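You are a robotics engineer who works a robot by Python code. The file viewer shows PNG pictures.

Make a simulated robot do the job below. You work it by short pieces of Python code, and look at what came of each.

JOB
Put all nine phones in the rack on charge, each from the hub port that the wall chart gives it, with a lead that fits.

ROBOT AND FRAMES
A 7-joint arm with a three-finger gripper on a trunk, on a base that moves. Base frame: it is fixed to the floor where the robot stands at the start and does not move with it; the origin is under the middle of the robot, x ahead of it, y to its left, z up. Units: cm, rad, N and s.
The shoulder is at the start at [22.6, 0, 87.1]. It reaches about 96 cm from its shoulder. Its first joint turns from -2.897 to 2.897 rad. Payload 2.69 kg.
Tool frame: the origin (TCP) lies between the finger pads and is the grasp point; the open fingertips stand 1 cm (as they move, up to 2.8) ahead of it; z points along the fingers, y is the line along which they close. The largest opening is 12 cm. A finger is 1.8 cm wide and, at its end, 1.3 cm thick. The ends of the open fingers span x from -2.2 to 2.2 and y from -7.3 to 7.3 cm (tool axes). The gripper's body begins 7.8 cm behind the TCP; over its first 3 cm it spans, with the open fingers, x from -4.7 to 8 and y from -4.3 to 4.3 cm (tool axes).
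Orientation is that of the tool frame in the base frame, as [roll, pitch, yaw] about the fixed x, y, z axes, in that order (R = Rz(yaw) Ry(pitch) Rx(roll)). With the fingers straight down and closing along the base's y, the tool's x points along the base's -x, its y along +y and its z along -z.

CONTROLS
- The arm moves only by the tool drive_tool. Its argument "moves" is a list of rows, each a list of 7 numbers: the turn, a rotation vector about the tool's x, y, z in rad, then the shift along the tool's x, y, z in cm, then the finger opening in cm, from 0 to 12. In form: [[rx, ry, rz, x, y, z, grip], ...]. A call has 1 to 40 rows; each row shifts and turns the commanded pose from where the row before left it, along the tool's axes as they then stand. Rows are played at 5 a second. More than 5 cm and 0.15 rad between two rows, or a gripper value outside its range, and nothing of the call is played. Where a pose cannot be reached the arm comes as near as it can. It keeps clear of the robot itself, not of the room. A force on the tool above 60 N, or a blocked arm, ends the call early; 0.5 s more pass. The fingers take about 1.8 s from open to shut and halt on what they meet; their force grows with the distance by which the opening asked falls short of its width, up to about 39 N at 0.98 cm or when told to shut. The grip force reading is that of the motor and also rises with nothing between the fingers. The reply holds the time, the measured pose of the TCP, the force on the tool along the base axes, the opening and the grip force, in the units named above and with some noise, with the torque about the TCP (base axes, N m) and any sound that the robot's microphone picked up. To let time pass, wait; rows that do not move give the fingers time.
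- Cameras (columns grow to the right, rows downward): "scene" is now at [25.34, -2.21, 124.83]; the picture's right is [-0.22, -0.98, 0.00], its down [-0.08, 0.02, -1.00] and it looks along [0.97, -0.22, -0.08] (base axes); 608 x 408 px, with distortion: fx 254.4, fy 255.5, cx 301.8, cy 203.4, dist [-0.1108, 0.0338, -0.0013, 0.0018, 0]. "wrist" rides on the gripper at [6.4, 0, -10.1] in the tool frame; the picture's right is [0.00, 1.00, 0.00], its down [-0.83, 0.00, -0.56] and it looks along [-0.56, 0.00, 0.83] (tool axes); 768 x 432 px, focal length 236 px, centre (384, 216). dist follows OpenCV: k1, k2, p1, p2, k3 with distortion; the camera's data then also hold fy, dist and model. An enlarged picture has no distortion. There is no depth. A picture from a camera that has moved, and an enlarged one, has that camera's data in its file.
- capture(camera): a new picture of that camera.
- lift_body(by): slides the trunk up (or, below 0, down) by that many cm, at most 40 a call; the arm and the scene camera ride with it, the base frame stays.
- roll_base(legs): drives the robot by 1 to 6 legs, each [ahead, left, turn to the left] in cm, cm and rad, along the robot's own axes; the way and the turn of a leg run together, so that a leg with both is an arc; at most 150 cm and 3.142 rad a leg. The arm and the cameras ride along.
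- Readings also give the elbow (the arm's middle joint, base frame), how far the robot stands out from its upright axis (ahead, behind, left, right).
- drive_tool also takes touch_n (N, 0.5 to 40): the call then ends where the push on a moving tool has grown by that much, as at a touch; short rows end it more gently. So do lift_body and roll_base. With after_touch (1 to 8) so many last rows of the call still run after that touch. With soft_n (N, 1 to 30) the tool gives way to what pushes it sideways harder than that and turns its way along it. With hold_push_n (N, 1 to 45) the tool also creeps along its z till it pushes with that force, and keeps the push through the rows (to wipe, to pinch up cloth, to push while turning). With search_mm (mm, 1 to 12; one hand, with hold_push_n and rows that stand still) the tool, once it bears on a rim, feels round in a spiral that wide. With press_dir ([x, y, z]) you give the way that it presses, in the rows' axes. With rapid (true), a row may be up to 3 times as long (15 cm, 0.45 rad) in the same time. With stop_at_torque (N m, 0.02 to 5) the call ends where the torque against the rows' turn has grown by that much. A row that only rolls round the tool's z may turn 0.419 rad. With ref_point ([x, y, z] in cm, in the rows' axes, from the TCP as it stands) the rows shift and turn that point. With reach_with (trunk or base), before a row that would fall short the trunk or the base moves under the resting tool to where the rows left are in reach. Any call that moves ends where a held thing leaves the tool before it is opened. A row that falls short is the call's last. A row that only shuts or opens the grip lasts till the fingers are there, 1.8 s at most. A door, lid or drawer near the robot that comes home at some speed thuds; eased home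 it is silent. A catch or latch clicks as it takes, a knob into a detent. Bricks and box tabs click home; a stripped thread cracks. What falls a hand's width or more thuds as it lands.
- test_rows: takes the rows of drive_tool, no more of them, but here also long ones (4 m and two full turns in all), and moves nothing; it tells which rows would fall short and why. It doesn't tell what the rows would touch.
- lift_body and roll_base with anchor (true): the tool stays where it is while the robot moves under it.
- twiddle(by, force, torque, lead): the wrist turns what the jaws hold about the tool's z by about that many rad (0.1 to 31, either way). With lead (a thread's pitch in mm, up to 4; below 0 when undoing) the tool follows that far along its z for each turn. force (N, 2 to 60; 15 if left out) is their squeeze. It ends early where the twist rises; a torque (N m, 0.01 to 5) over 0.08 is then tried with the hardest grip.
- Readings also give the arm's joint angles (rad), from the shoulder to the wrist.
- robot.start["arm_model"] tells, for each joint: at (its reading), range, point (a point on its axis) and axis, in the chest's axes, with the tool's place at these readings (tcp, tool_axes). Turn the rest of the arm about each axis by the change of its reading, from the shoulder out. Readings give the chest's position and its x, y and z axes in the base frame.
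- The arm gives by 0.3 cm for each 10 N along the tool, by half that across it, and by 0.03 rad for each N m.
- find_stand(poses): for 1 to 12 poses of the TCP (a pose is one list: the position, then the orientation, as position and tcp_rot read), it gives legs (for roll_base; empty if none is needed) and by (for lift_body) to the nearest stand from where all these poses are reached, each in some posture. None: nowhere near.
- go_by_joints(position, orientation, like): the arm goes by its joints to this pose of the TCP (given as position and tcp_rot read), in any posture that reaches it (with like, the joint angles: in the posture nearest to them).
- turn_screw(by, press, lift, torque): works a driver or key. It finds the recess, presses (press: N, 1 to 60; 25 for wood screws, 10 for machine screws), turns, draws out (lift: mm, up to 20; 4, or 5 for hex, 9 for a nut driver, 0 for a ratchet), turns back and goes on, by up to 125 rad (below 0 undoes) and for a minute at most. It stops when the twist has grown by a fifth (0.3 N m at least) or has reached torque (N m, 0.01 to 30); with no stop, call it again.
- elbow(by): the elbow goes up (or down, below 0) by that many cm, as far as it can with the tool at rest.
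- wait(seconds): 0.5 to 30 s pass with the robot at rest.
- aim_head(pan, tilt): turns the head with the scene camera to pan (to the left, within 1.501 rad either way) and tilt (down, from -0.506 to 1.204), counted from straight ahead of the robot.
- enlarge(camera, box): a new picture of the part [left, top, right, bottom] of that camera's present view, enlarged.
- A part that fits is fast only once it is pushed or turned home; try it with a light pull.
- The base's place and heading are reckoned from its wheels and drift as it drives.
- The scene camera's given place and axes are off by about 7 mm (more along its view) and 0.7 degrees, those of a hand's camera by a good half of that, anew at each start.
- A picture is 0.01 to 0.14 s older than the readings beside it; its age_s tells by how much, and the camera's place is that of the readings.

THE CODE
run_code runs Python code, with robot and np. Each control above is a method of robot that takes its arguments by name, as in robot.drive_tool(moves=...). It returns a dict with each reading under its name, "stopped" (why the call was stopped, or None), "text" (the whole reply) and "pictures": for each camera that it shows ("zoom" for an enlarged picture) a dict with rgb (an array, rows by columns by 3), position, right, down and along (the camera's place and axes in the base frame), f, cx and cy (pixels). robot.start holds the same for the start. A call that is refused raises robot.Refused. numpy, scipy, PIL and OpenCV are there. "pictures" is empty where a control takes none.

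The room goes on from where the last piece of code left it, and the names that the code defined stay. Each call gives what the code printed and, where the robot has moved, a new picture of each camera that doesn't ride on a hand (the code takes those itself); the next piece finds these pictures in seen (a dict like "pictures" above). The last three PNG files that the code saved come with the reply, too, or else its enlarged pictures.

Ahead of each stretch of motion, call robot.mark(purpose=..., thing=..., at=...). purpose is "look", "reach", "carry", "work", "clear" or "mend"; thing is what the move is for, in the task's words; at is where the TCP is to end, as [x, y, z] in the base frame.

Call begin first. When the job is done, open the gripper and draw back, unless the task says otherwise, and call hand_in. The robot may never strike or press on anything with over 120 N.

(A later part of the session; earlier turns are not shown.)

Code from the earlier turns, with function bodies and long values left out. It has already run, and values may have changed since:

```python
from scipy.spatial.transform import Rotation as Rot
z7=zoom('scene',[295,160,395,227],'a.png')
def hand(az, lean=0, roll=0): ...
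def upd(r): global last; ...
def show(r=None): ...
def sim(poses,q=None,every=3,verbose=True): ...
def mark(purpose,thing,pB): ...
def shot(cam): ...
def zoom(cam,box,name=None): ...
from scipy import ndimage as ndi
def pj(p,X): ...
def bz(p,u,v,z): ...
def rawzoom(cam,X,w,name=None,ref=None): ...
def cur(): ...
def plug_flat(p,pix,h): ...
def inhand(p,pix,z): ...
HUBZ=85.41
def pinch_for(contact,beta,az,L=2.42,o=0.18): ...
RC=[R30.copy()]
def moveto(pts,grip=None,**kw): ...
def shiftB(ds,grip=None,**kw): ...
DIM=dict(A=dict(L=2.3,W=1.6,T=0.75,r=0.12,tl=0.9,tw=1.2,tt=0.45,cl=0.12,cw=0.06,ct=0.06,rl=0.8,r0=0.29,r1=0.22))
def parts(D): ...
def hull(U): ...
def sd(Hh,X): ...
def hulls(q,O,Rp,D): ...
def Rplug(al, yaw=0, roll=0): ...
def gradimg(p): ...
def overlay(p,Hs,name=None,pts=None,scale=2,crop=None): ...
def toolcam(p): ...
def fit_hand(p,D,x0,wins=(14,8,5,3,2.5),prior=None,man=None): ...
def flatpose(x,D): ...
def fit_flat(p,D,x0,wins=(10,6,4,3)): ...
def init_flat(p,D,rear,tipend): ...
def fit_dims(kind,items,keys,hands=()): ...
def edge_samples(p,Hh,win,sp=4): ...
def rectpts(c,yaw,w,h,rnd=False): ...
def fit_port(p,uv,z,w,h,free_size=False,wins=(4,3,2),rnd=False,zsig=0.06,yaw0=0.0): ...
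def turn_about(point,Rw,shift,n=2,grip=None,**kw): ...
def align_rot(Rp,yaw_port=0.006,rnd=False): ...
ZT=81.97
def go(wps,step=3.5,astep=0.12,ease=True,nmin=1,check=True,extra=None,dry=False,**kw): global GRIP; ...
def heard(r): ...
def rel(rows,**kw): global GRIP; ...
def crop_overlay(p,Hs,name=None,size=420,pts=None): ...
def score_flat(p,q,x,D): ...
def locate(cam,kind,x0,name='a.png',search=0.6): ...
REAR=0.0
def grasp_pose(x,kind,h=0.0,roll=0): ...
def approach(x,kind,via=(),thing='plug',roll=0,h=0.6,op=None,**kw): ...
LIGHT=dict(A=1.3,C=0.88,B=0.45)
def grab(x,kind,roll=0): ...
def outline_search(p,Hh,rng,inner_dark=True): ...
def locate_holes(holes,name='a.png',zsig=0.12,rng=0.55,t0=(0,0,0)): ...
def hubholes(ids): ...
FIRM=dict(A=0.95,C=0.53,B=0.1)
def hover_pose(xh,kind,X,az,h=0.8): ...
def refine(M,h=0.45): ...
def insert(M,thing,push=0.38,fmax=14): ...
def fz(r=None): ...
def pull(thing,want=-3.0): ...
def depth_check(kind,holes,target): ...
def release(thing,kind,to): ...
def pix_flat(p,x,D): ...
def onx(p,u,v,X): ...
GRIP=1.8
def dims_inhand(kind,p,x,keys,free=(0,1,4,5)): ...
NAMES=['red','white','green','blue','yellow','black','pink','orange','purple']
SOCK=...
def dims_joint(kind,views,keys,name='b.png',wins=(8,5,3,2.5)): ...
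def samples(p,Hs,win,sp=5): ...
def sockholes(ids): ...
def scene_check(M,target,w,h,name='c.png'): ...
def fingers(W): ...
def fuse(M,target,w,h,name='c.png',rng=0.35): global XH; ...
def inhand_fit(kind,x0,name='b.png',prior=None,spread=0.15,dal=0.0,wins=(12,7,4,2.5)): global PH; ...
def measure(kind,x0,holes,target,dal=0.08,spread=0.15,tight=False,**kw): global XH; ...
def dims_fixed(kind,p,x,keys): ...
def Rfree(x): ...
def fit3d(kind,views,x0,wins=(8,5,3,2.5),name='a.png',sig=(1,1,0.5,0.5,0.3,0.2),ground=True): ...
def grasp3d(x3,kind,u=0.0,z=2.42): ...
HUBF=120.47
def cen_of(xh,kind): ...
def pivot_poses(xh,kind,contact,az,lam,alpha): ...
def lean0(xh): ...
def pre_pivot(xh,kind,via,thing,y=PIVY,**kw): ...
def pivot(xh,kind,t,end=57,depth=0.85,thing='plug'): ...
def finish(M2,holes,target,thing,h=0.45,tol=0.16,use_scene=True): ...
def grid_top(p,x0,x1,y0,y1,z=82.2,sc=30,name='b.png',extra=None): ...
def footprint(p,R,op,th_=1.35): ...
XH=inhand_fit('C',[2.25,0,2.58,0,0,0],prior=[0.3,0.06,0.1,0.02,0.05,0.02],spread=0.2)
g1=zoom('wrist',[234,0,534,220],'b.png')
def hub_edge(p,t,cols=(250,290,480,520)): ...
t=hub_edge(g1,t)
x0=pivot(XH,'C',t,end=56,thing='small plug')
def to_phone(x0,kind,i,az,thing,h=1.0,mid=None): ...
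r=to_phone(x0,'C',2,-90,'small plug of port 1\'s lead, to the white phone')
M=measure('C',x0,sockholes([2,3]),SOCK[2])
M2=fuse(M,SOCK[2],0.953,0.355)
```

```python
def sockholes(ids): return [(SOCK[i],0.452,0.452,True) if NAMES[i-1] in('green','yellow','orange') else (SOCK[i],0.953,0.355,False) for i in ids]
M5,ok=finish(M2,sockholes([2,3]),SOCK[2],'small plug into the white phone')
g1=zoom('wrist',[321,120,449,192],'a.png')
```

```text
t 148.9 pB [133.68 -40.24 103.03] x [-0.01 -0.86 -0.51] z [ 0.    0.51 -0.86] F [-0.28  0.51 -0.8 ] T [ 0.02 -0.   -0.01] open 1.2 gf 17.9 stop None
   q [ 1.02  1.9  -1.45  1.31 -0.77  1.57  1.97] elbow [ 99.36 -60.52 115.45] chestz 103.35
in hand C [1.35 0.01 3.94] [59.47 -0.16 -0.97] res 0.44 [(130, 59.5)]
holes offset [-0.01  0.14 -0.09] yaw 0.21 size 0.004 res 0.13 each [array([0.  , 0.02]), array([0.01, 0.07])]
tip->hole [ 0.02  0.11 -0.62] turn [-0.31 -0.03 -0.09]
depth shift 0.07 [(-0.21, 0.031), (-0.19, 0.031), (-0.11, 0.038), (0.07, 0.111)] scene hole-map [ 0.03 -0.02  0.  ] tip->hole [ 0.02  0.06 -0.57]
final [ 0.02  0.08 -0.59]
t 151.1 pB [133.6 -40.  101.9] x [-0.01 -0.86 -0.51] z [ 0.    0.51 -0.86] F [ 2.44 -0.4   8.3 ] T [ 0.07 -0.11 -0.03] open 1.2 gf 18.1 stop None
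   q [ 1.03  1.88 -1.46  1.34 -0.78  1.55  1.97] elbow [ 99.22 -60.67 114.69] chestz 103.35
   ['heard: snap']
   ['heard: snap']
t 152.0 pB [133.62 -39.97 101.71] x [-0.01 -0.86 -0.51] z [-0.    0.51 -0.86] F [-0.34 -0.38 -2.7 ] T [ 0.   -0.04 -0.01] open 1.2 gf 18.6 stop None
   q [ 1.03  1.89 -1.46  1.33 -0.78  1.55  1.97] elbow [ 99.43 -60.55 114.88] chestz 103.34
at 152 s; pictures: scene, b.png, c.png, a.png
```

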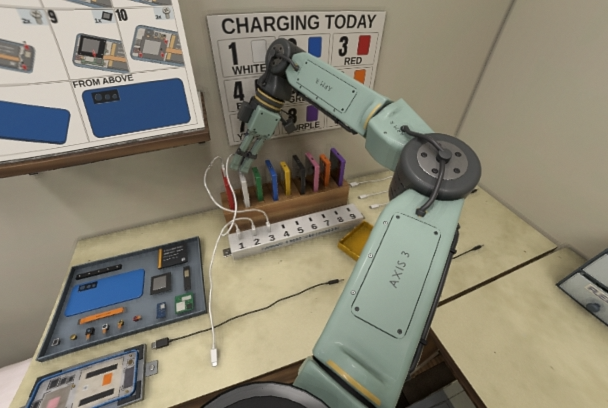

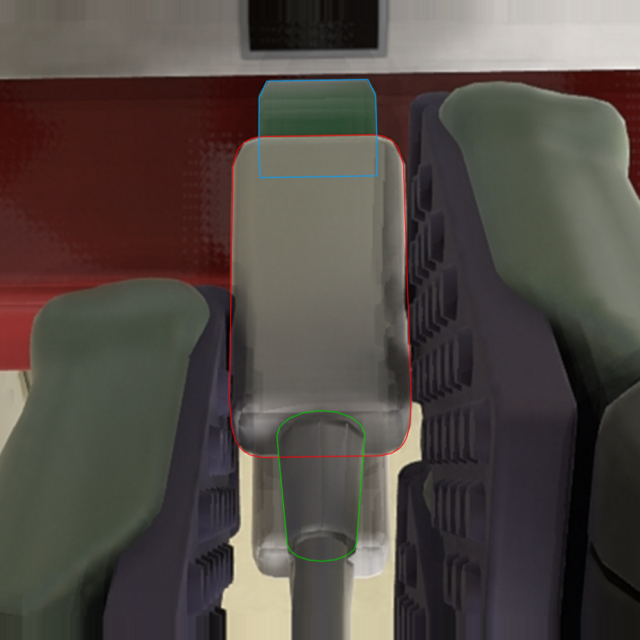

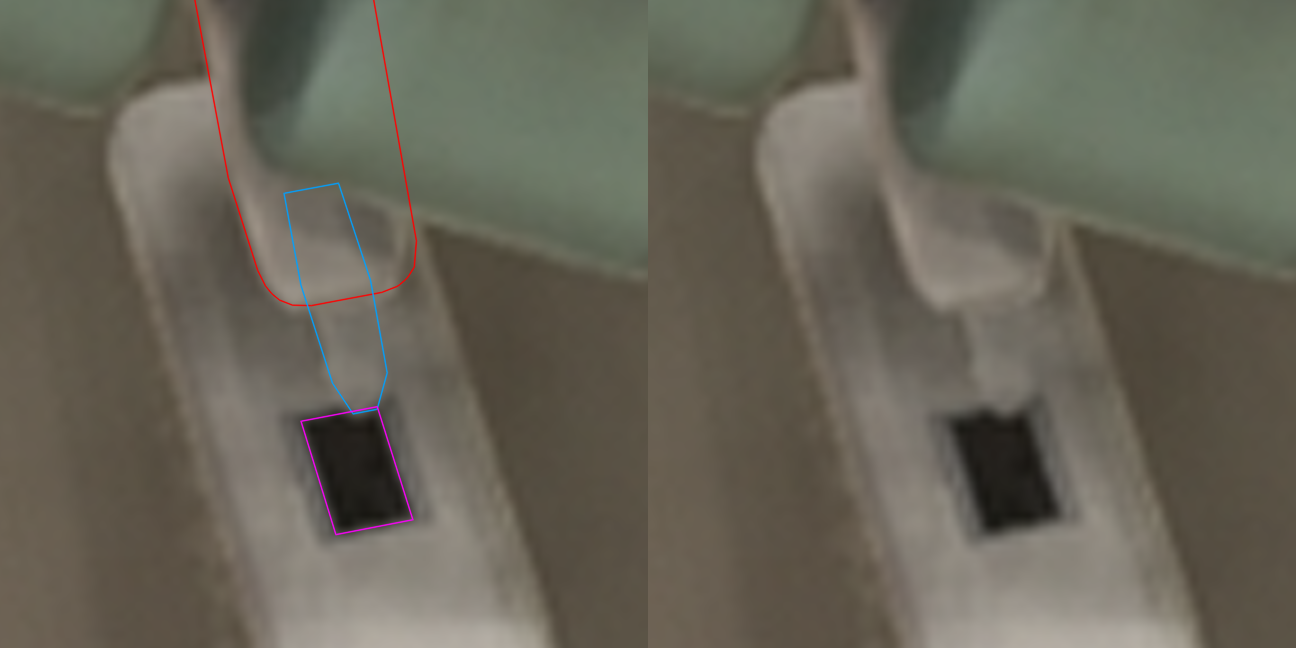

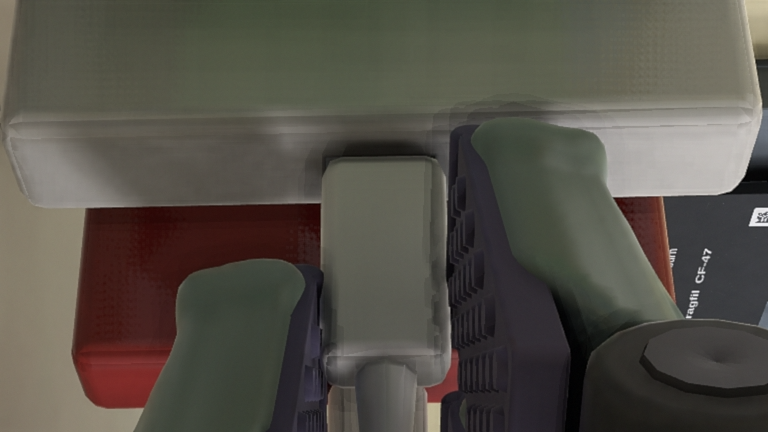

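```python
via=release('plug in the white phone','C',cur()[0]+[0,-2,3.5])
mark('clear','plug in the white phone',[128,-52,107])
r=go(via+[([128,-52,107],hand(-70,24))])
g1=zoom('wrist',[184,40,584,340],'a.png'); g2=rawzoom('scene',[126,-37,94],140,'b.png')
```

```text
t 153.0 pB [133.57 -40.13 102.02] x [-0.01 -0.86 -0.51] z [-0.    0.51 -0.86] F [ 0.54 -0.67 -0.4 ] T [0.03 0.02 0.03] open 2.51 gf 0.0 stop None
   q [ 1.03  1.89 -1.46  1.33 -0.78  1.56  1.97] elbow [ 99.43 -60.55 114.88] chestz 103.35
rows 7 sim [ 1.1   1.95 -1.41  1.14 -0.85  1.94  1.47] (1.4, 'wrist', 'wall', 2) | every row is in reach
t 154.8 pB [127.99 -52.02 106.88] x [ 0.32 -0.86 -0.41] z [-0.14  0.38 -0.91] F [ 0.45 -0.03  0.  ] T [-0.01 -0.   -0.03] open 2.51 gf 0.1 stop None
   q [ 1.1   1.95 -1.41  1.14 -0.85  1.94  1.47] elbow [ 97.14 -61.23 117.17] chestz 103.35
at 155 s; pictures: scene, a.png, b.png
```

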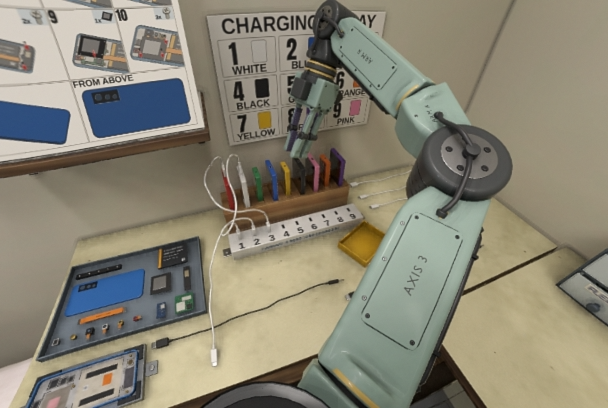

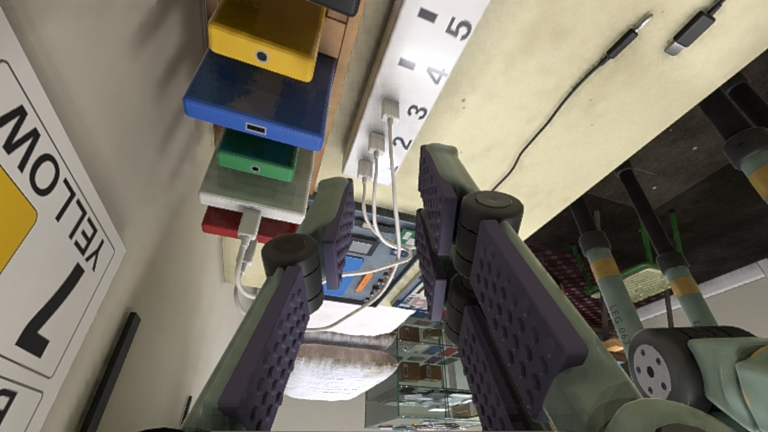

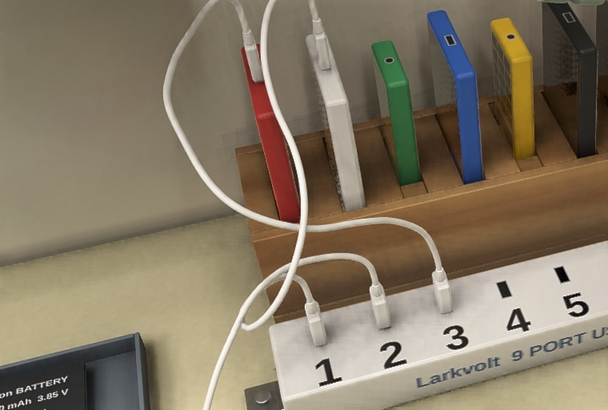

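```python
xw=np.array([125.55,-74.55,np.radians(89)])
try:
    x0=init_flat(z7,DIM['C'],(291,210),(226,233)); xw,Hs,S,e=fit_flat(z7,DIM['C'],x0); print(x0,xw[:2],np.degrees(xw[2]),e)
except Exception as ex: print(ex)
xw=approach(xw,'C',[([123,-62,103],hand(-10,6),2.6),([122.5,-73,97],hand(65))],'small plug of the white lead for the black phone'); g1=zoom('wrist',[224,20,544,260],'b.png')
```

```text
[np.float64(125.60701486160814), np.float64(-75.0567892678705), np.float64(1.5379558210977489)] [125.66 -75.05] 86.90691516301628 0.9957548811828649
rows 27 sim [ 1.31  1.58 -1.42  1.13 -1.62  1.71 -1.71] (3.2, 'body', 'phones', 25) | every row is in reach
t 160.7 pB [125.48 -77.23  85.38] x [0.05 1.   0.  ] z [-0.  0. -1.] F [0.63 0.09 0.5 ] T [ 0.    0.02 -0.02] open 2.51 gf 0.1 stop None
   q [ 1.32  1.66 -1.54  1.13 -1.5   1.63 -1.71] elbow [ 90.93 -67.31 106.41] chestz 103.33
wrist C [125.81 -74.93] 88.4 res 0.29 scores [175, 174, 174, 127, 81, 45, 31]
at 161 s; pictures: scene, a.png, b.png
```

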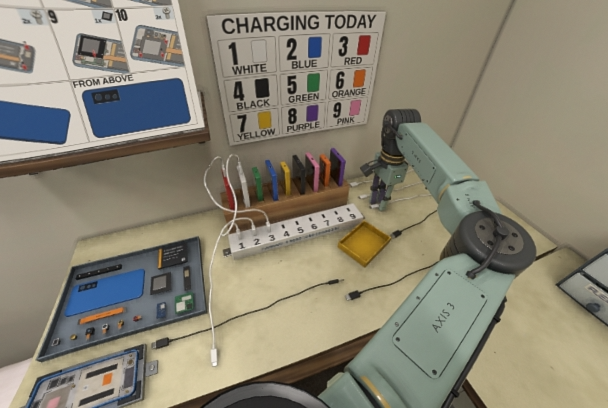

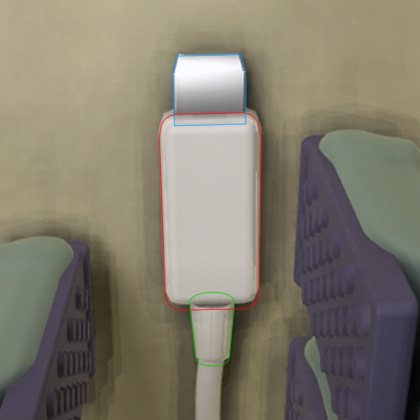

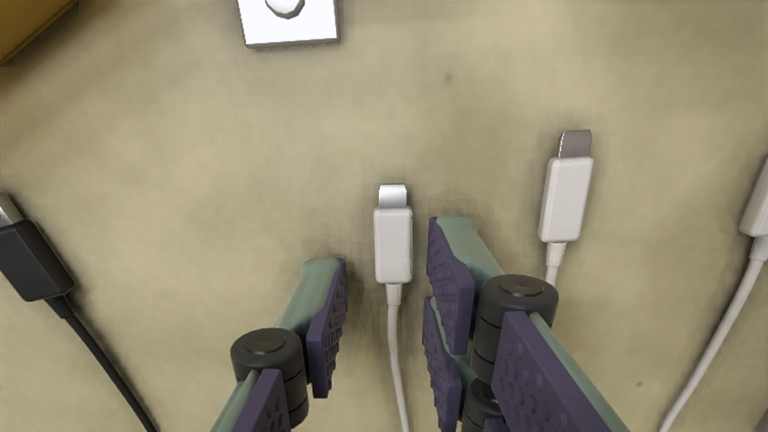

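```python
W2C=locate('wrist','C',init_flat(g1,DIM['C'],(553,266),(576,132)),None,0.3)[0]; K1A=locate('wrist','A',init_flat(g1,DIM['A'],(67,318),(-3,200)),None,0.3)[0]; W1A=locate('wrist','A',[137.2,-74.1,np.pi/2],'c.png',0.6)[0]
def grab(x,kind,roll=0,u=0.0):
    p,R=grasp_pose(x,kind,0,roll); p=p-R[:,0]*u; P0,R0=cur(); d=R0.T@(p-P0); op=GRIP
    ez=Rot.from_matrix(R0.T@R).as_rotvec(); ez=ez*(np.abs(ez)>0.012); dn=R0.T@np.array([0,0,-1.]); dz=d@dn; lat=d-dz*dn
    print('grab corr',lat,round(dz,2),np.degrees(ez))
    n=max(2,int(np.ceil(np.linalg.norm(ez)/0.1)))
    rows=[[*(ez/n),*((lat+dn*max(0,dz-0.3))/n),op]]*n+[[0,0,0,*(dn*0.12),op]]*6+[[0,0,0,*(-dn*0.01),(op+LIGHT[kind])/2],[0,0,0,0,0,0,LIGHT[kind]],[0,0,0,0,0,0,LIGHT[kind]]]
    RC[0]=RC[0]@Rot.from_rotvec(ez).as_matrix()
    r=rel(rows,touch_n=2.0,after_touch=3)
    return inhand_fit(kind,[DIM[kind]['L']+REAR+u-0.05,0,2.9-DIM[kind]['T']/2,0,0,0],prior=[0.3,0.06,0.04,0.004,0.05,0.02])
XH=grab(xw,'C')
def tilt(R,deg,az=160):
    a=np.radians(az); ax=np.cross([0,0,1],[np.cos(a),np.sin(a),0]); return Rot.from_rotvec(ax*np.radians(deg)).as_matrix()@R
P0,R0=cur()
HIGH=[(P0+[-0.3,-0.3,6],R0),([122,-79,106],tilt(hand(75),20,140)),([117,-73,121],tilt(hand(55),42,145)),([112,-56,126],tilt(hand(30),45,160)),([109,-40,124],tilt(hand(10),45,185)),([110,-42,112],tilt(hand(0),28,185)),([113,-51,98],hand(0,0))]
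ps=go(HIGH,dry=True); sim(ps,every=4);
```

```text
wrist C [130.82 -73.79] 90.4 res 1.32 scores [133, 133, 133, 133, 133, 132, 132]
wrist A [113.99 -74.81] 100.3 res 0.63 scores [265, 263, 263, 197, 175, 146, 106]
wrist A [137.19 -73.85] 90.7 res 0.28 scores [292, 292, 260, 234, 201, 98, 68]
grab corr [-0.03  0.26 -0.  ] 0.56 [-0.   -0.   -1.29]
t 163.7 pB [125.83 -77.3   84.9 ] x [0.03 1.   0.  ] z [-0.  0. -1.] F [-0.1  -0.17  0.  ] T [-0.01  0.02 -0.01] open 1.19 gf 11.4 stop None
   q [ 1.31  1.65 -1.55  1.12 -1.51  1.63 -1.73] elbow [ 91.49 -66.75 106.24] chestz 103.33
in hand C [2.26 0.02 2.55] [ 0.02  0.08 -1.16] res 0.28 [(121, 0.0), (121, 0.0), (113, -0.0)]
rows 33 sim [ 1.68  2.16 -1.37  2.08 -0.96  1.45  0.41] (3.1, 'body', 'phones', 0) | every row is in reach
0 [125.79 -77.37  86.6 ] [ 1.31  1.67 -1.53  1.11 -1.5   1.65 -1.74] elb [ 91.35 -66.81 107.08] 0.0 (3.1, 'body', 'phones')
4 [123.75 -78.58  99.9 ] [ 1.45  1.84 -1.39  1.26 -1.46  1.64 -1.57] elb [ 86.14 -67.03 113.4 ] 0.0 (12.4, 'body', 'phones')
8 [120.09 -77.73 112.8 ] [ 1.67  1.95 -1.18  1.47 -1.45  1.54 -1.28] elb [ 78.55 -66.07 118.09] 0.0 (18.4, 'body', 'wall')
12 [115.93 -70.56 122.52] [ 1.87  2.02 -0.92  1.71 -1.4   1.48 -0.82] elb [ 71.9  -63.92 120.84] 0.0 (20.5, 'upper', 'bench')
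16 [112.46 -57.97 125.92] [ 1.97  2.06 -0.68  1.91 -1.21  1.5  -0.28] elb [ 68.84 -61.98 122.57] 0.0 (20.5, 'upper', 'bench')
20 [109.81 -44.7  125.31] [ 1.99  2.09 -0.5   2.06 -0.97  1.43  0.25] elb [ 68.07 -60.67 124.01] 0.0 (18.7, 'body', 'poster2')
24 [109.38 -40.72 118.47] [ 2.01  2.1  -0.57  2.2  -0.84  1.33  0.56] elb [ 67.83 -60.55 124.05] 0.0 (15.1, 'body', 'poster1')
28 [111.01 -44.75 105.74] [ 1.9   2.16 -0.98  2.24 -0.88  1.33  0.53] elb [ 72.11 -61.12 125.1 ] 0.0 (9.7, 'body', 'shelf')
32 [113. -51.  98.] [ 1.68  2.16 -1.37  2.08 -0.96  1.45  0.41] elb [ 78.88 -62.74 123.99] 0.0 (13.1, 'wrist', 'shelf')
at 164 s; pictures: scene, c.png, b.png
```

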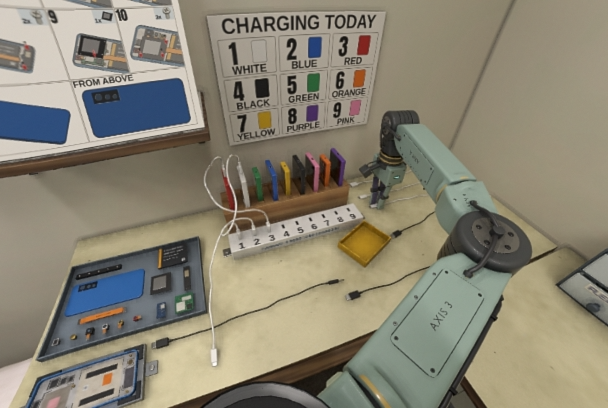

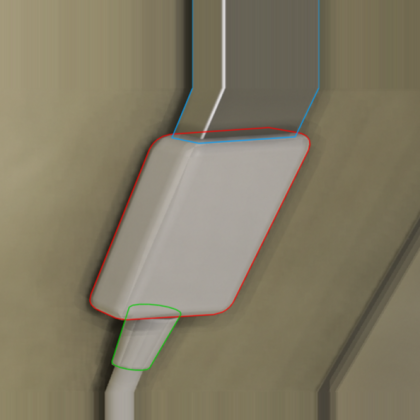

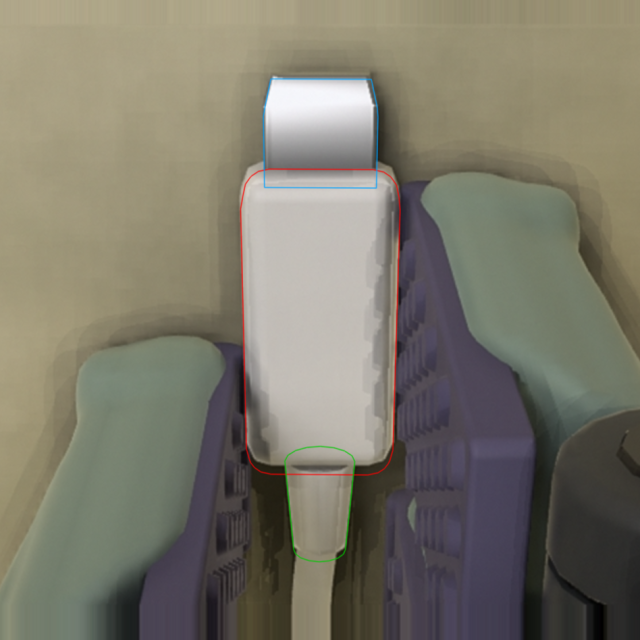

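```python
XH[0]+=0.05
mark('carry','white lead for the black phone, over the tray',[110,-42,125])
r=go([HIGH[0],HIGH[1],HIGH[2],([113,-57,126],tilt(hand(30),45,170)),([110.5,-42,125],tilt(hand(10),45,200))],step=3.2)
g2=rawzoom('scene',[112,-52,88],260,'a.png')
```

```text
rows 25 sim [ 1.94  2.01 -0.57  2.03 -0.78  1.32  0.4 ] (3.1, 'body', 'phones', 0) | every row is in reach
t 169.0 pB [110.64 -41.95 125.04] x [0.72 0.08 0.69] z [ 0.66  0.24 -0.71] F [-0.85 -0.66  0.2 ] T [ 0.01 -0.02  0.01] open 1.19 gf 11.1 stop None
   q [ 1.8   1.93 -0.53  2.03 -0.9   1.44  0.51] elbow [ 73.13 -65.06 118.85] chestz 103.3
at 169 s; pictures: scene, a.png
```

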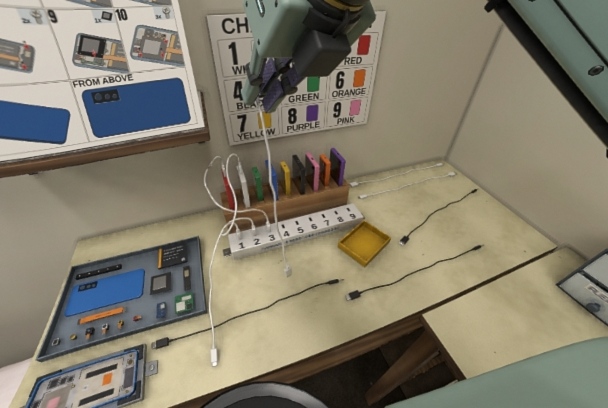

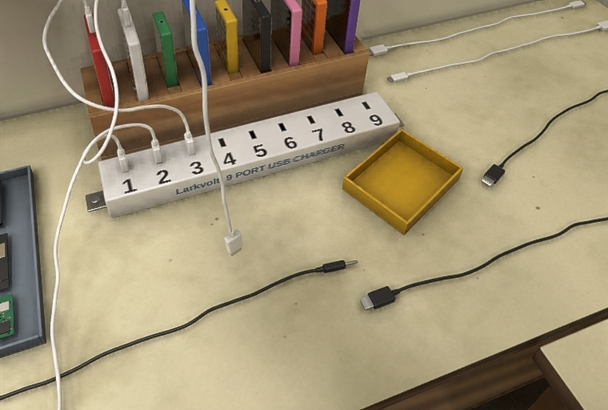

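```python
r=pre_pivot(XH,'C',[([111.5,-44,117],tilt(hand(3),35,195)),([114,-50,103],tilt(hand(0),8,185))],'small plug of the white lead, to the hub',y=-55)
t,yw,mid=locate_holes(hubholes([5,6,7])); g1=zoom('wrist',[234,0,534,220],'b.png'); g2=rawzoom('scene',[112,-48,84],170,'c.png'); t=hub_edge(g1,t,cols=(250,290,330,450))
```

```text
rows 14 sim [ 1.36  1.91 -1.65  1.81 -1.16  1.64  0.39] (1.3, 'body', 'phones', 13) | every row is in reach
t 172.8 pB [117.44 -54.8   87.39] x [ 0.97  0.   -0.24] z [-0.24  0.01 -0.97] F [ 1.37  0.35 -0.1 ] T [0.01 0.01 0.01] open 1.19 gf 10.7 stop None
   q [ 1.37  1.85 -1.62  1.81 -1.2   1.68  0.42] elbow [ 88.99 -66.42 113.29] chestz 103.34
holes offset [-0.1   0.13 -0.2 ] yaw 0.06 size -0.0 res 0.15 each [array([-0.06,  0.06]), array([-0.05,  0.11]), array([-0.06,  0.21])]
edge X [120.4 120.4 120.4 120.4] expected 120.36725805736266
at 174 s; pictures: scene, a.png, b.png, c.png
```

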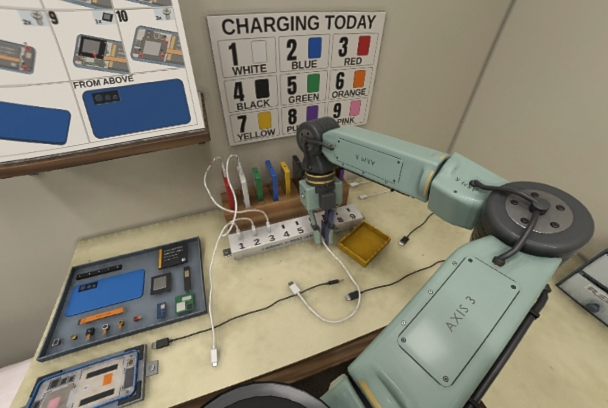

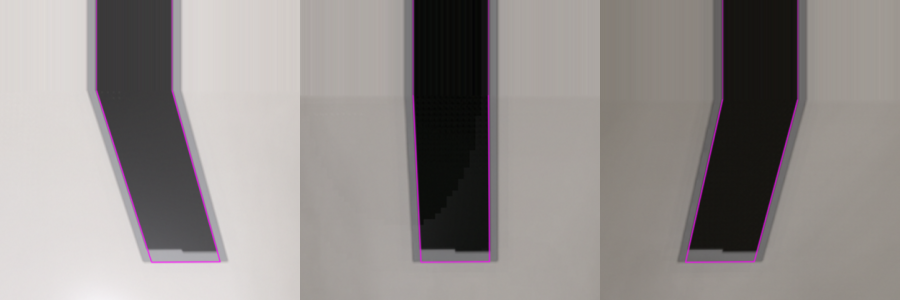

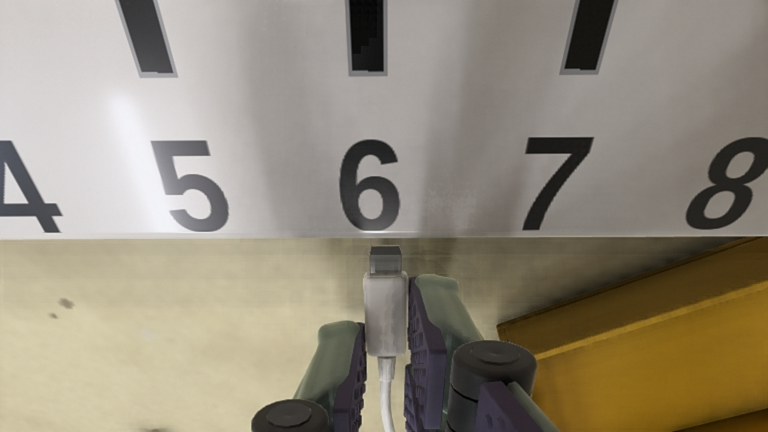

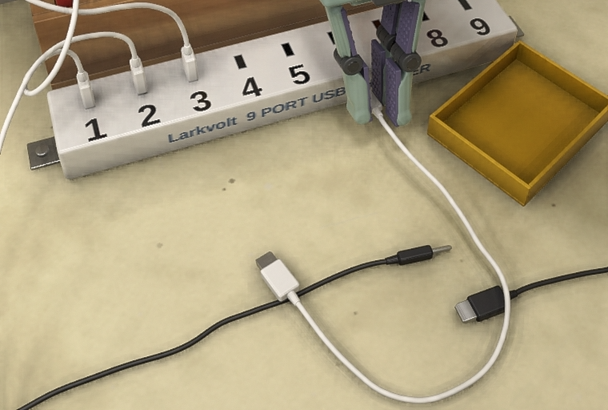

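```python
import inspect
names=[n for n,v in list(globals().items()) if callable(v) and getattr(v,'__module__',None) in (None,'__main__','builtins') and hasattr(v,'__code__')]
print(names)
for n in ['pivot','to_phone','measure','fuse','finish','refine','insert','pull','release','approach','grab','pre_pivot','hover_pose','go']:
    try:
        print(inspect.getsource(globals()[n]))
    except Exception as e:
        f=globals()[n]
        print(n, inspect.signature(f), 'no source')
print(cur(), t, XH)
```

```text
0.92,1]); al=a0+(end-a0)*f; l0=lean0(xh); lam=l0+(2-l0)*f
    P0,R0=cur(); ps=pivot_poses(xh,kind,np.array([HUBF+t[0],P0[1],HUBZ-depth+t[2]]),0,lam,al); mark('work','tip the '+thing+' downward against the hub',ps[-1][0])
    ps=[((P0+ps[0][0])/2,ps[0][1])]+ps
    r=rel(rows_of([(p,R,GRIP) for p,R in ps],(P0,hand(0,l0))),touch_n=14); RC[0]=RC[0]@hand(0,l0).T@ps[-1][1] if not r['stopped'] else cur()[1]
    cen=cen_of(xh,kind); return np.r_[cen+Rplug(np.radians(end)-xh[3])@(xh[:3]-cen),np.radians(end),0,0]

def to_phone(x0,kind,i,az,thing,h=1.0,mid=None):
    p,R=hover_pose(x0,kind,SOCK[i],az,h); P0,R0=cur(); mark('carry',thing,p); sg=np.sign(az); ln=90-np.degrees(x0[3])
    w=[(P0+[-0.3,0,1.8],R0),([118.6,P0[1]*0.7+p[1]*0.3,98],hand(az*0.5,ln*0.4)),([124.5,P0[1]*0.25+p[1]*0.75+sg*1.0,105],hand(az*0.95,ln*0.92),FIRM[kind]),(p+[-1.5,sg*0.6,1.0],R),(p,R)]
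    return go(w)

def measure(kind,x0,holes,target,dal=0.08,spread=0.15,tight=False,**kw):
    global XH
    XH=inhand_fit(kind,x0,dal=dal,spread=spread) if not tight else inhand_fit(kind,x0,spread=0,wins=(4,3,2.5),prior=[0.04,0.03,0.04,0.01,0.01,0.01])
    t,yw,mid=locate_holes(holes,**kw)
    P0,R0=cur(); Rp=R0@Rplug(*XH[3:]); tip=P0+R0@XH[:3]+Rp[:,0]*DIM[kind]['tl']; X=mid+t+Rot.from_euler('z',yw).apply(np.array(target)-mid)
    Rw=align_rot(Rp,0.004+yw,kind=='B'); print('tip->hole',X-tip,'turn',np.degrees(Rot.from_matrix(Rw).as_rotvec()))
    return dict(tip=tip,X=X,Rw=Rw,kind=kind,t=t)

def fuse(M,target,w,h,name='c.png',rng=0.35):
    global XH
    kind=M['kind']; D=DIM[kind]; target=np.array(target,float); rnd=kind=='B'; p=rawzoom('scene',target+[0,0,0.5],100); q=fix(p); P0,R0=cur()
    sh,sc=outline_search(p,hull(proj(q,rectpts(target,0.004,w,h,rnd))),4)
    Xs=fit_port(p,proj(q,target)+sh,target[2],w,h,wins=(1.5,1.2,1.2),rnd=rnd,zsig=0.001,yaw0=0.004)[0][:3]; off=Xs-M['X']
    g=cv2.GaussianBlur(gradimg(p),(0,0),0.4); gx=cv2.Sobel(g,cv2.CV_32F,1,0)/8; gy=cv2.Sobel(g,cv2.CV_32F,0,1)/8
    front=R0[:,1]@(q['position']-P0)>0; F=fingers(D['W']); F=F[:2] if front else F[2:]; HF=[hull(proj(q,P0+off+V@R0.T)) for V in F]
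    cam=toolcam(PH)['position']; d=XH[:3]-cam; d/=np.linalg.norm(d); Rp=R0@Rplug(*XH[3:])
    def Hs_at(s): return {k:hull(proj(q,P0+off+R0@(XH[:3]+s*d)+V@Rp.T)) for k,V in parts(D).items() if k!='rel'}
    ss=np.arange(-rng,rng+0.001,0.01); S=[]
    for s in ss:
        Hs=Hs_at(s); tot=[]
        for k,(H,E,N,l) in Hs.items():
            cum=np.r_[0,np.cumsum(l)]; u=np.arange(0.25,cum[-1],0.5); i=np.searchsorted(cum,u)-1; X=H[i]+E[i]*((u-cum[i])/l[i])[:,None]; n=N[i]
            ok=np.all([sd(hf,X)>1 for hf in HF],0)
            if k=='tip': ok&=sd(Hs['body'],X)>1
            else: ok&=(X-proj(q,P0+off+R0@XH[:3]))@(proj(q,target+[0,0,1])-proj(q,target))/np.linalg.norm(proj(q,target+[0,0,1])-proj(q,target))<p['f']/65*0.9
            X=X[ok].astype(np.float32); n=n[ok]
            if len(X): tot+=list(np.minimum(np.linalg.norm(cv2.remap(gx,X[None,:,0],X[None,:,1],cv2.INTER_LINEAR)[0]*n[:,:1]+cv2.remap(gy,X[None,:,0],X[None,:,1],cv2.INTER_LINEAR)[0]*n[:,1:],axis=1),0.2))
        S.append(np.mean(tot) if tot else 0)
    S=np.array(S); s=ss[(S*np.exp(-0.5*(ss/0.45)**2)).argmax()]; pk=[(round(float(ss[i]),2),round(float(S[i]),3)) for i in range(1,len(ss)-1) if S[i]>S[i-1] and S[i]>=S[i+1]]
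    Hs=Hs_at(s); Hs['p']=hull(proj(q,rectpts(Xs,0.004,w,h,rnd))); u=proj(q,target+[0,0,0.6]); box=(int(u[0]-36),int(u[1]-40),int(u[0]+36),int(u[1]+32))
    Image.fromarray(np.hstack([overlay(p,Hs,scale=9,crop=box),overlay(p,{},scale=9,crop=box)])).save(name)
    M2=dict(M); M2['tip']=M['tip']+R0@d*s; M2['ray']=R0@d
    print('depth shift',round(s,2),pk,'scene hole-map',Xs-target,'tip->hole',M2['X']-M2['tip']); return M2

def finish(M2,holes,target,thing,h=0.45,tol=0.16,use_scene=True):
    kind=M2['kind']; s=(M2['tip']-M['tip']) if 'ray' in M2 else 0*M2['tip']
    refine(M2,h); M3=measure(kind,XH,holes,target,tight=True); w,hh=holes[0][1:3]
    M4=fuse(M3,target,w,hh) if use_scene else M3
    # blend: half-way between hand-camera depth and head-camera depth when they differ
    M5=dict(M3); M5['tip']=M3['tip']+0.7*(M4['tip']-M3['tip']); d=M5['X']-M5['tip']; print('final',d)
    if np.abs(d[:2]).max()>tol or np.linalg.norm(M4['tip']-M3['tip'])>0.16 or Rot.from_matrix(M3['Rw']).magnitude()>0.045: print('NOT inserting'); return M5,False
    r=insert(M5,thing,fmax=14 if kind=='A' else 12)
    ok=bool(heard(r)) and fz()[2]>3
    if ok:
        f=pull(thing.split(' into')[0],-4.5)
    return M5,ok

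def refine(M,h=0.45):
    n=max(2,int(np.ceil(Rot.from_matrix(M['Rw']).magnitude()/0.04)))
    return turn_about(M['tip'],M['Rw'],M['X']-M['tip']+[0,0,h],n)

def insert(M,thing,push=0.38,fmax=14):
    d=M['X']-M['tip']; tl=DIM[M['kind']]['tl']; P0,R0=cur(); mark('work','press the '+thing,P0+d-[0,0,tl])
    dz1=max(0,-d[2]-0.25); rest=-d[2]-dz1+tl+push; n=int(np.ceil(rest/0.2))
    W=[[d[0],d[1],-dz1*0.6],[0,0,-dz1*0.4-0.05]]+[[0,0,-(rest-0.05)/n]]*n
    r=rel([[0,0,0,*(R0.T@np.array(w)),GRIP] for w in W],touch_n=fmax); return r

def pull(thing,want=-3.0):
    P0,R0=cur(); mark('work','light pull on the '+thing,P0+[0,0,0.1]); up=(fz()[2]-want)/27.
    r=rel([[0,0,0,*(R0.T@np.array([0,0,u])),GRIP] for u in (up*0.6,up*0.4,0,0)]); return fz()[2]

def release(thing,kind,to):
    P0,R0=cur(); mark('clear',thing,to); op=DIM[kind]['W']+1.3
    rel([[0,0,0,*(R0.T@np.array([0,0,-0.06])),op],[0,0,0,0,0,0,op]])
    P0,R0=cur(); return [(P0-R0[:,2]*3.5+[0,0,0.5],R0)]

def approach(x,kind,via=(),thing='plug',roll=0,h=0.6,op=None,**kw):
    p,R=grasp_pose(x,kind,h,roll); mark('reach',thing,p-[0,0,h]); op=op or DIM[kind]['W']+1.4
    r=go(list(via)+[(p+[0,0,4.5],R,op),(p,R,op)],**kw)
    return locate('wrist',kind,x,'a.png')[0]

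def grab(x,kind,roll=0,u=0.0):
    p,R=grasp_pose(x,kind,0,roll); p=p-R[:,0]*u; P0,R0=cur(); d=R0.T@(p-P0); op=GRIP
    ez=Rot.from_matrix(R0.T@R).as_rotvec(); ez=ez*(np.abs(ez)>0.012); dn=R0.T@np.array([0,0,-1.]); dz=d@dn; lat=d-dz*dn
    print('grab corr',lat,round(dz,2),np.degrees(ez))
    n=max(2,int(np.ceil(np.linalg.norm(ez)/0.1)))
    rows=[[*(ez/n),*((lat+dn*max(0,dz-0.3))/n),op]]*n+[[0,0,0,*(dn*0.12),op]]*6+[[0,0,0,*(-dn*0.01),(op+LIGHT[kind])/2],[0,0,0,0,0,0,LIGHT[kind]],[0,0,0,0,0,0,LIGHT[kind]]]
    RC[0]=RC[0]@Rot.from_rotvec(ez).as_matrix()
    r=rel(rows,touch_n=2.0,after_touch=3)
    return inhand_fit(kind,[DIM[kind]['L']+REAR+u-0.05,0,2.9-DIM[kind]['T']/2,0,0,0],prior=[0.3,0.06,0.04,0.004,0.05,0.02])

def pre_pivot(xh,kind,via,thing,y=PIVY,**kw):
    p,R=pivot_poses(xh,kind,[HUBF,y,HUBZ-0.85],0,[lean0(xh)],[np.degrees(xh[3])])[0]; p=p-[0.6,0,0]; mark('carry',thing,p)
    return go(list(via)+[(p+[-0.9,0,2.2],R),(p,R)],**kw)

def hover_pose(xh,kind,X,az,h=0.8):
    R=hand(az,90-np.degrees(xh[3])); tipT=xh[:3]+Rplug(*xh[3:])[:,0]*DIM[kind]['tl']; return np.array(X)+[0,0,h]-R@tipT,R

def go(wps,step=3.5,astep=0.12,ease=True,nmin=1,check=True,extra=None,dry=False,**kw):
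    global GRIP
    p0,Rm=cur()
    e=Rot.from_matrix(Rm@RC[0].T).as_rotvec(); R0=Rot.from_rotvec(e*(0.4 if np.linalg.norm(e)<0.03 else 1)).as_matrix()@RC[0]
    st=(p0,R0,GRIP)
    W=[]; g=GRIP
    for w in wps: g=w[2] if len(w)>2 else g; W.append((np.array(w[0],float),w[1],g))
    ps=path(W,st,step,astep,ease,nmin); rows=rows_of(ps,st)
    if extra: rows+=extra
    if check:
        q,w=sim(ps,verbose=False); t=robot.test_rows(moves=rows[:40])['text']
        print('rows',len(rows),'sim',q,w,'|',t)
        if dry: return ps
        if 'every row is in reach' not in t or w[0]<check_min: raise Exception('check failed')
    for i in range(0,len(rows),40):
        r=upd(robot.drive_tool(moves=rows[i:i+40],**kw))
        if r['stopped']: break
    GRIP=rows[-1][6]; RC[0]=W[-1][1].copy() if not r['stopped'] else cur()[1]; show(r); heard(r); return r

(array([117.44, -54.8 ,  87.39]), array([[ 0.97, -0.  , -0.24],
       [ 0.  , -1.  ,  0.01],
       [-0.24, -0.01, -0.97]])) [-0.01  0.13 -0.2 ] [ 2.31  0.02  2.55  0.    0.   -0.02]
at 174 s; pictures: none, as the robot has not moved
```

```python
x0=pivot(XH,'C',t,end=56,thing='small plug')
XHc=inhand_fit('C',x0,dal=0.08)
print(x0)
```

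```text
t 176.5 pB [118.65 -54.85  89.01] x [ 1.    0.   -0.05] z [-0.05  0.   -1.  ] F [-3.16  0.36  0.6 ] T [0.02 0.16 0.  ] open 1.19 gf 11.3 stop None
   q [ 1.47  1.86 -1.53  1.91 -1.26  1.55  0.43] elbow [ 85.66 -67.13 113.77] chestz 103.34
in hand C [1.48 0.01 3.95] [51.28 -0.18 -0.02] res 0.46 [(122, 51.3), (122, 51.3), (101, 57.7), (96, 58.3), (93, 58.5), (92, 58.5)]
[1.44 0.02 4.01 0.98 0.   0.  ]
at 177 s; pictures: scene, b.png
```

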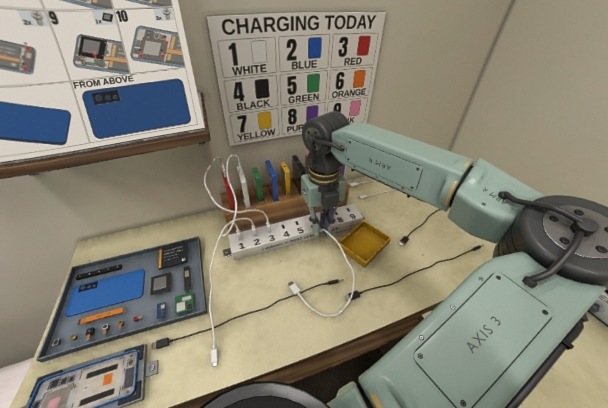

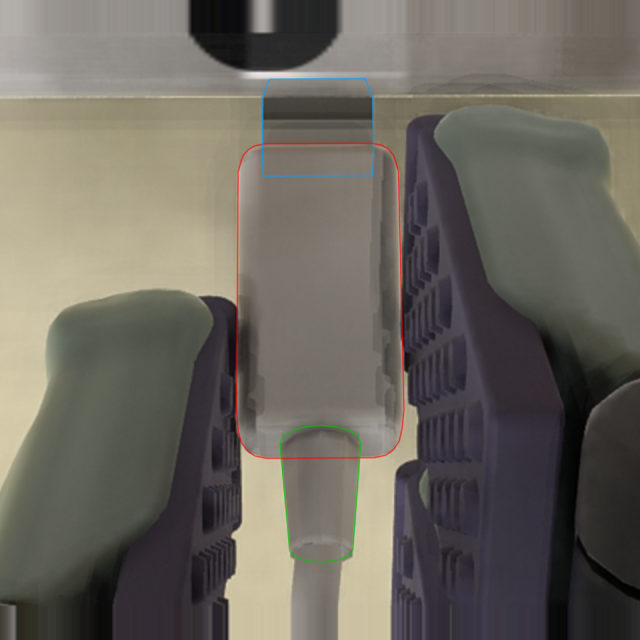

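```python
to_phone(x0,'C',6,-90,'small plug to the black phone')
M=measure('C',x0,sockholes([6,7]),SOCK[6]); M2=fuse(M,SOCK[6],0.953,0.355)
```

```text
rows 19 sim [ 1.01  1.94 -1.68  0.86 -0.62  1.79  1.53] (2.1, 'body', 'wall', 18) | every row is in reach
t 180.7 pB [133.92 -55.87 103.9 ] x [ 0.   -0.83 -0.56] z [ 0.01  0.56 -0.83] F [ 0.09 -0.05 -0.5 ] T [-0.01  0.02  0.  ] open 1.19 gf 19.5 stop None
   q [ 1.01  1.92 -1.62  0.84 -0.67  1.82  1.55] elbow [ 99.89 -60.05 115.3 ] chestz 103.19
in hand C [1.45 0.01 3.93] [53.67 -0.4  -0.61] res 0.37 [(137, 53.7), (137, 53.7), (137, 53.7), (136, 53.6), (136, 53.7), (136, 53.7)]
holes offset [0.05 0.17 0.09] yaw 0.09 size 0.006 res 0.18 each [array([0.06, 0.26]), array([0.06, 0.23])]
tip->hole [-0.14  0.47 -1.31] turn [ 2.2   0.79 -0.29]
depth shift 0.05 [(0.05, 0.112), (0.31, 0.032)] scene hole-map [-0.03 -0.02  0.  ] tip->hole [-0.14  0.43 -1.28]
at 182 s; pictures: scene, b.png, a.png, c.png
```

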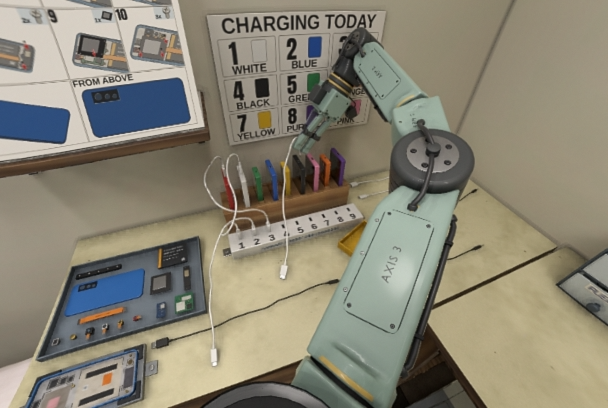

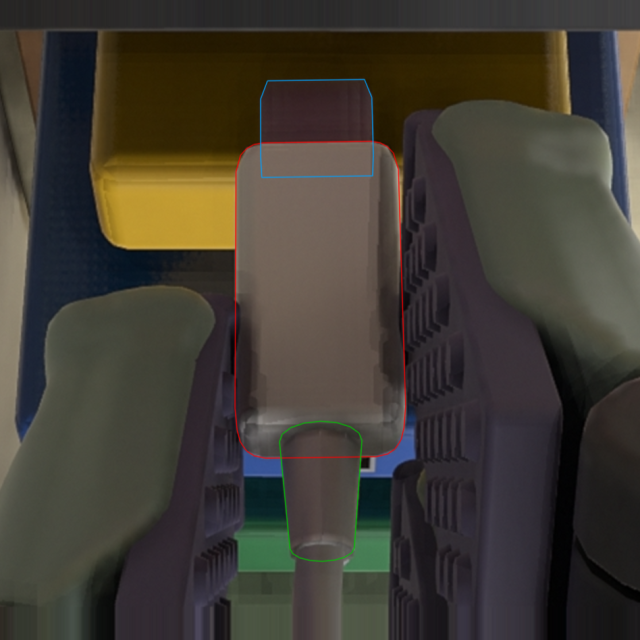

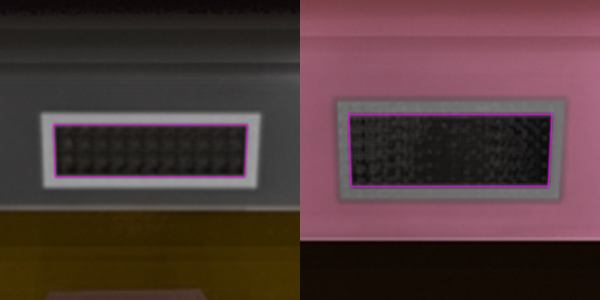

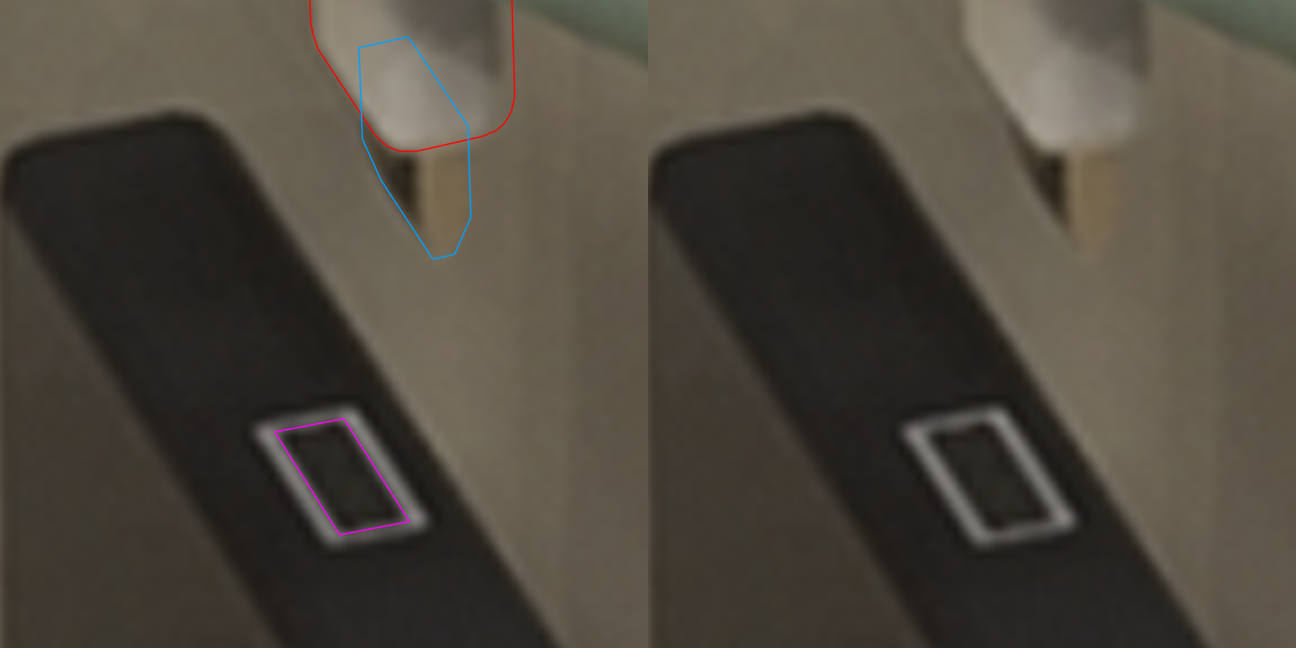

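```python
M5,ok=finish(M2,sockholes([6,7]),SOCK[6],'small plug into the black phone'); print(ok)
```

```text
t 182.4 pB [133.71 -55.51 102.84] x [-0.01 -0.81 -0.59] z [-0.    0.59 -0.81] F [-0.36 -0.02 -1.3 ] T [ 0.   -0.01  0.01] open 1.19 gf 18.8 stop None
   q [ 1.02  1.89 -1.61  0.85 -0.65  1.81  1.56] elbow [ 99.66 -60.56 114.56] chestz 103.19
in hand C [1.46 0.01 3.91] [53.44 -0.4  -0.63] res 0.34 [(143, 53.4)]
holes offset [-0.03  0.26 -0.02] yaw 0.05 size 0.005 res 0.2 each [array([-0.04,  0.24]), array([-0.03,  0.24])]
tip->hole [ 0.05  0.05 -0.41] turn [ 0.37 -0.04  0.07]
depth shift 0.05 [(0.05, 0.152), (0.19, 0.091), (0.3, 0.091)] scene hole-map [ 0.09 -0.04  0.  ] tip->hole [ 0.05  0.01 -0.38]
final [ 0.05  0.03 -0.39]
t 184.6 pB [133.85 -55.59 101.87] x [-0.01 -0.8  -0.6 ] z [ 0.   0.6 -0.8] F [ 0.21 -0.24  8.8 ] T [0.12 0.   0.01] open 1.19 gf 18.9 stop None
   q [ 1.03  1.88 -1.61  0.88 -0.66  1.78  1.56] elbow [ 99.38 -60.93 113.97] chestz 103.2
   ['heard: snap']
   ['heard: snap']
t 185.5 pB [133.8  -55.59 101.85] x [-0.01 -0.81 -0.59] z [-0.    0.59 -0.81] F [-0.74  0.32 -2.4 ] T [-0.02 -0.03 -0.01] open 1.19 gf 19.1 stop None
   q [ 1.03  1.88 -1.62  0.88 -0.66  1.79  1.56] elbow [ 99.46 -60.84 113.84] chestz 103.17
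True
at 186 s; pictures: scene, b.png, a.png, c.png
```

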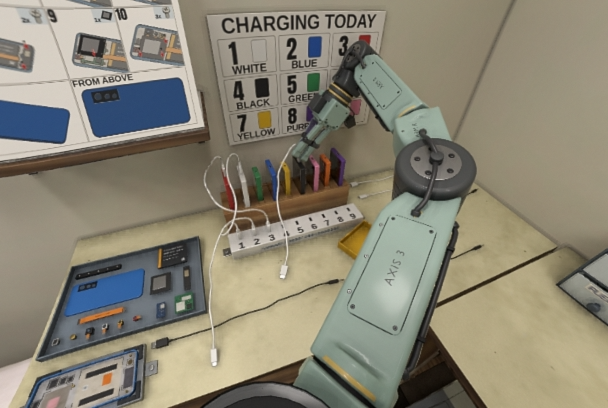

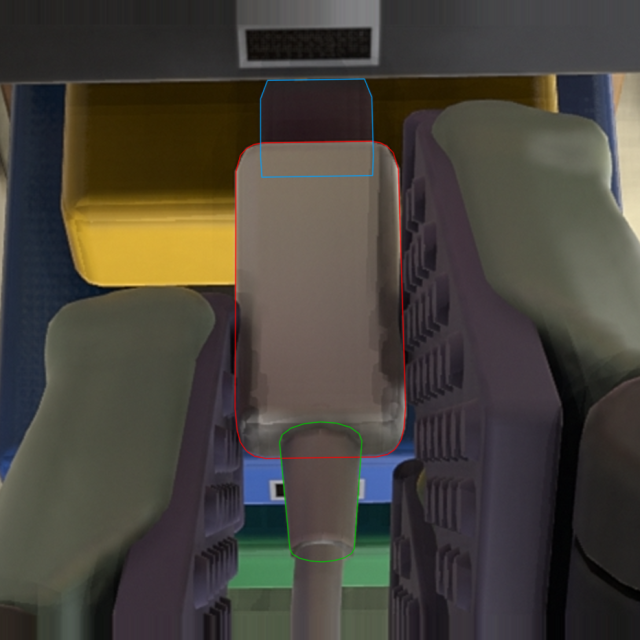

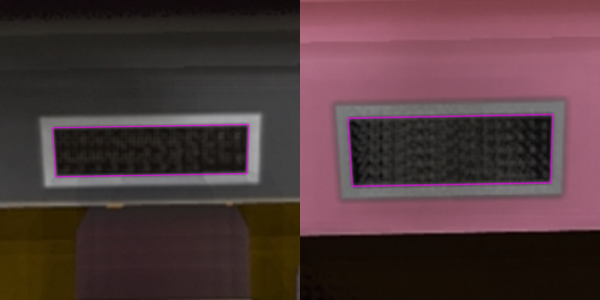

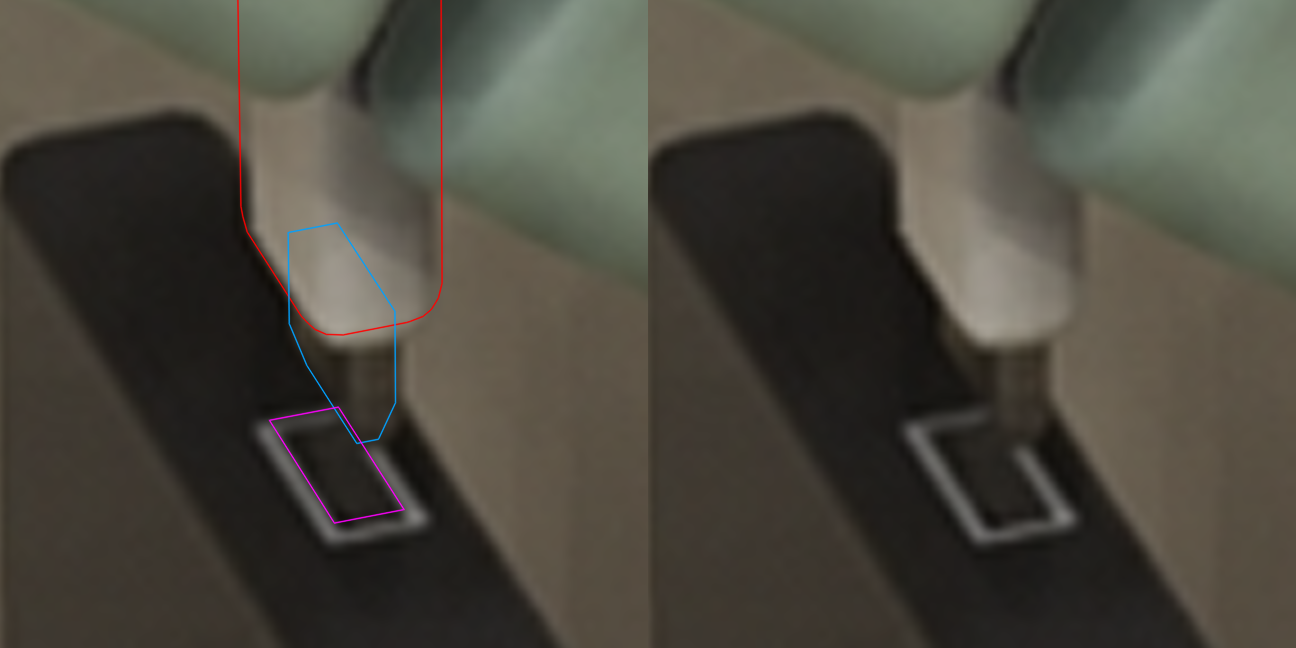

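```python
s=shot('scene'); X=bz(s,283,271,ZT+0.4); print(X)
p=rawzoom('scene',X,100,'a.png',ref=s)
p2=zoom('scene',[170,120,400,330],'b.png')
```

```text
[113.19 -43.55  82.37]
at 186 s; pictures: a.png, b.png
```

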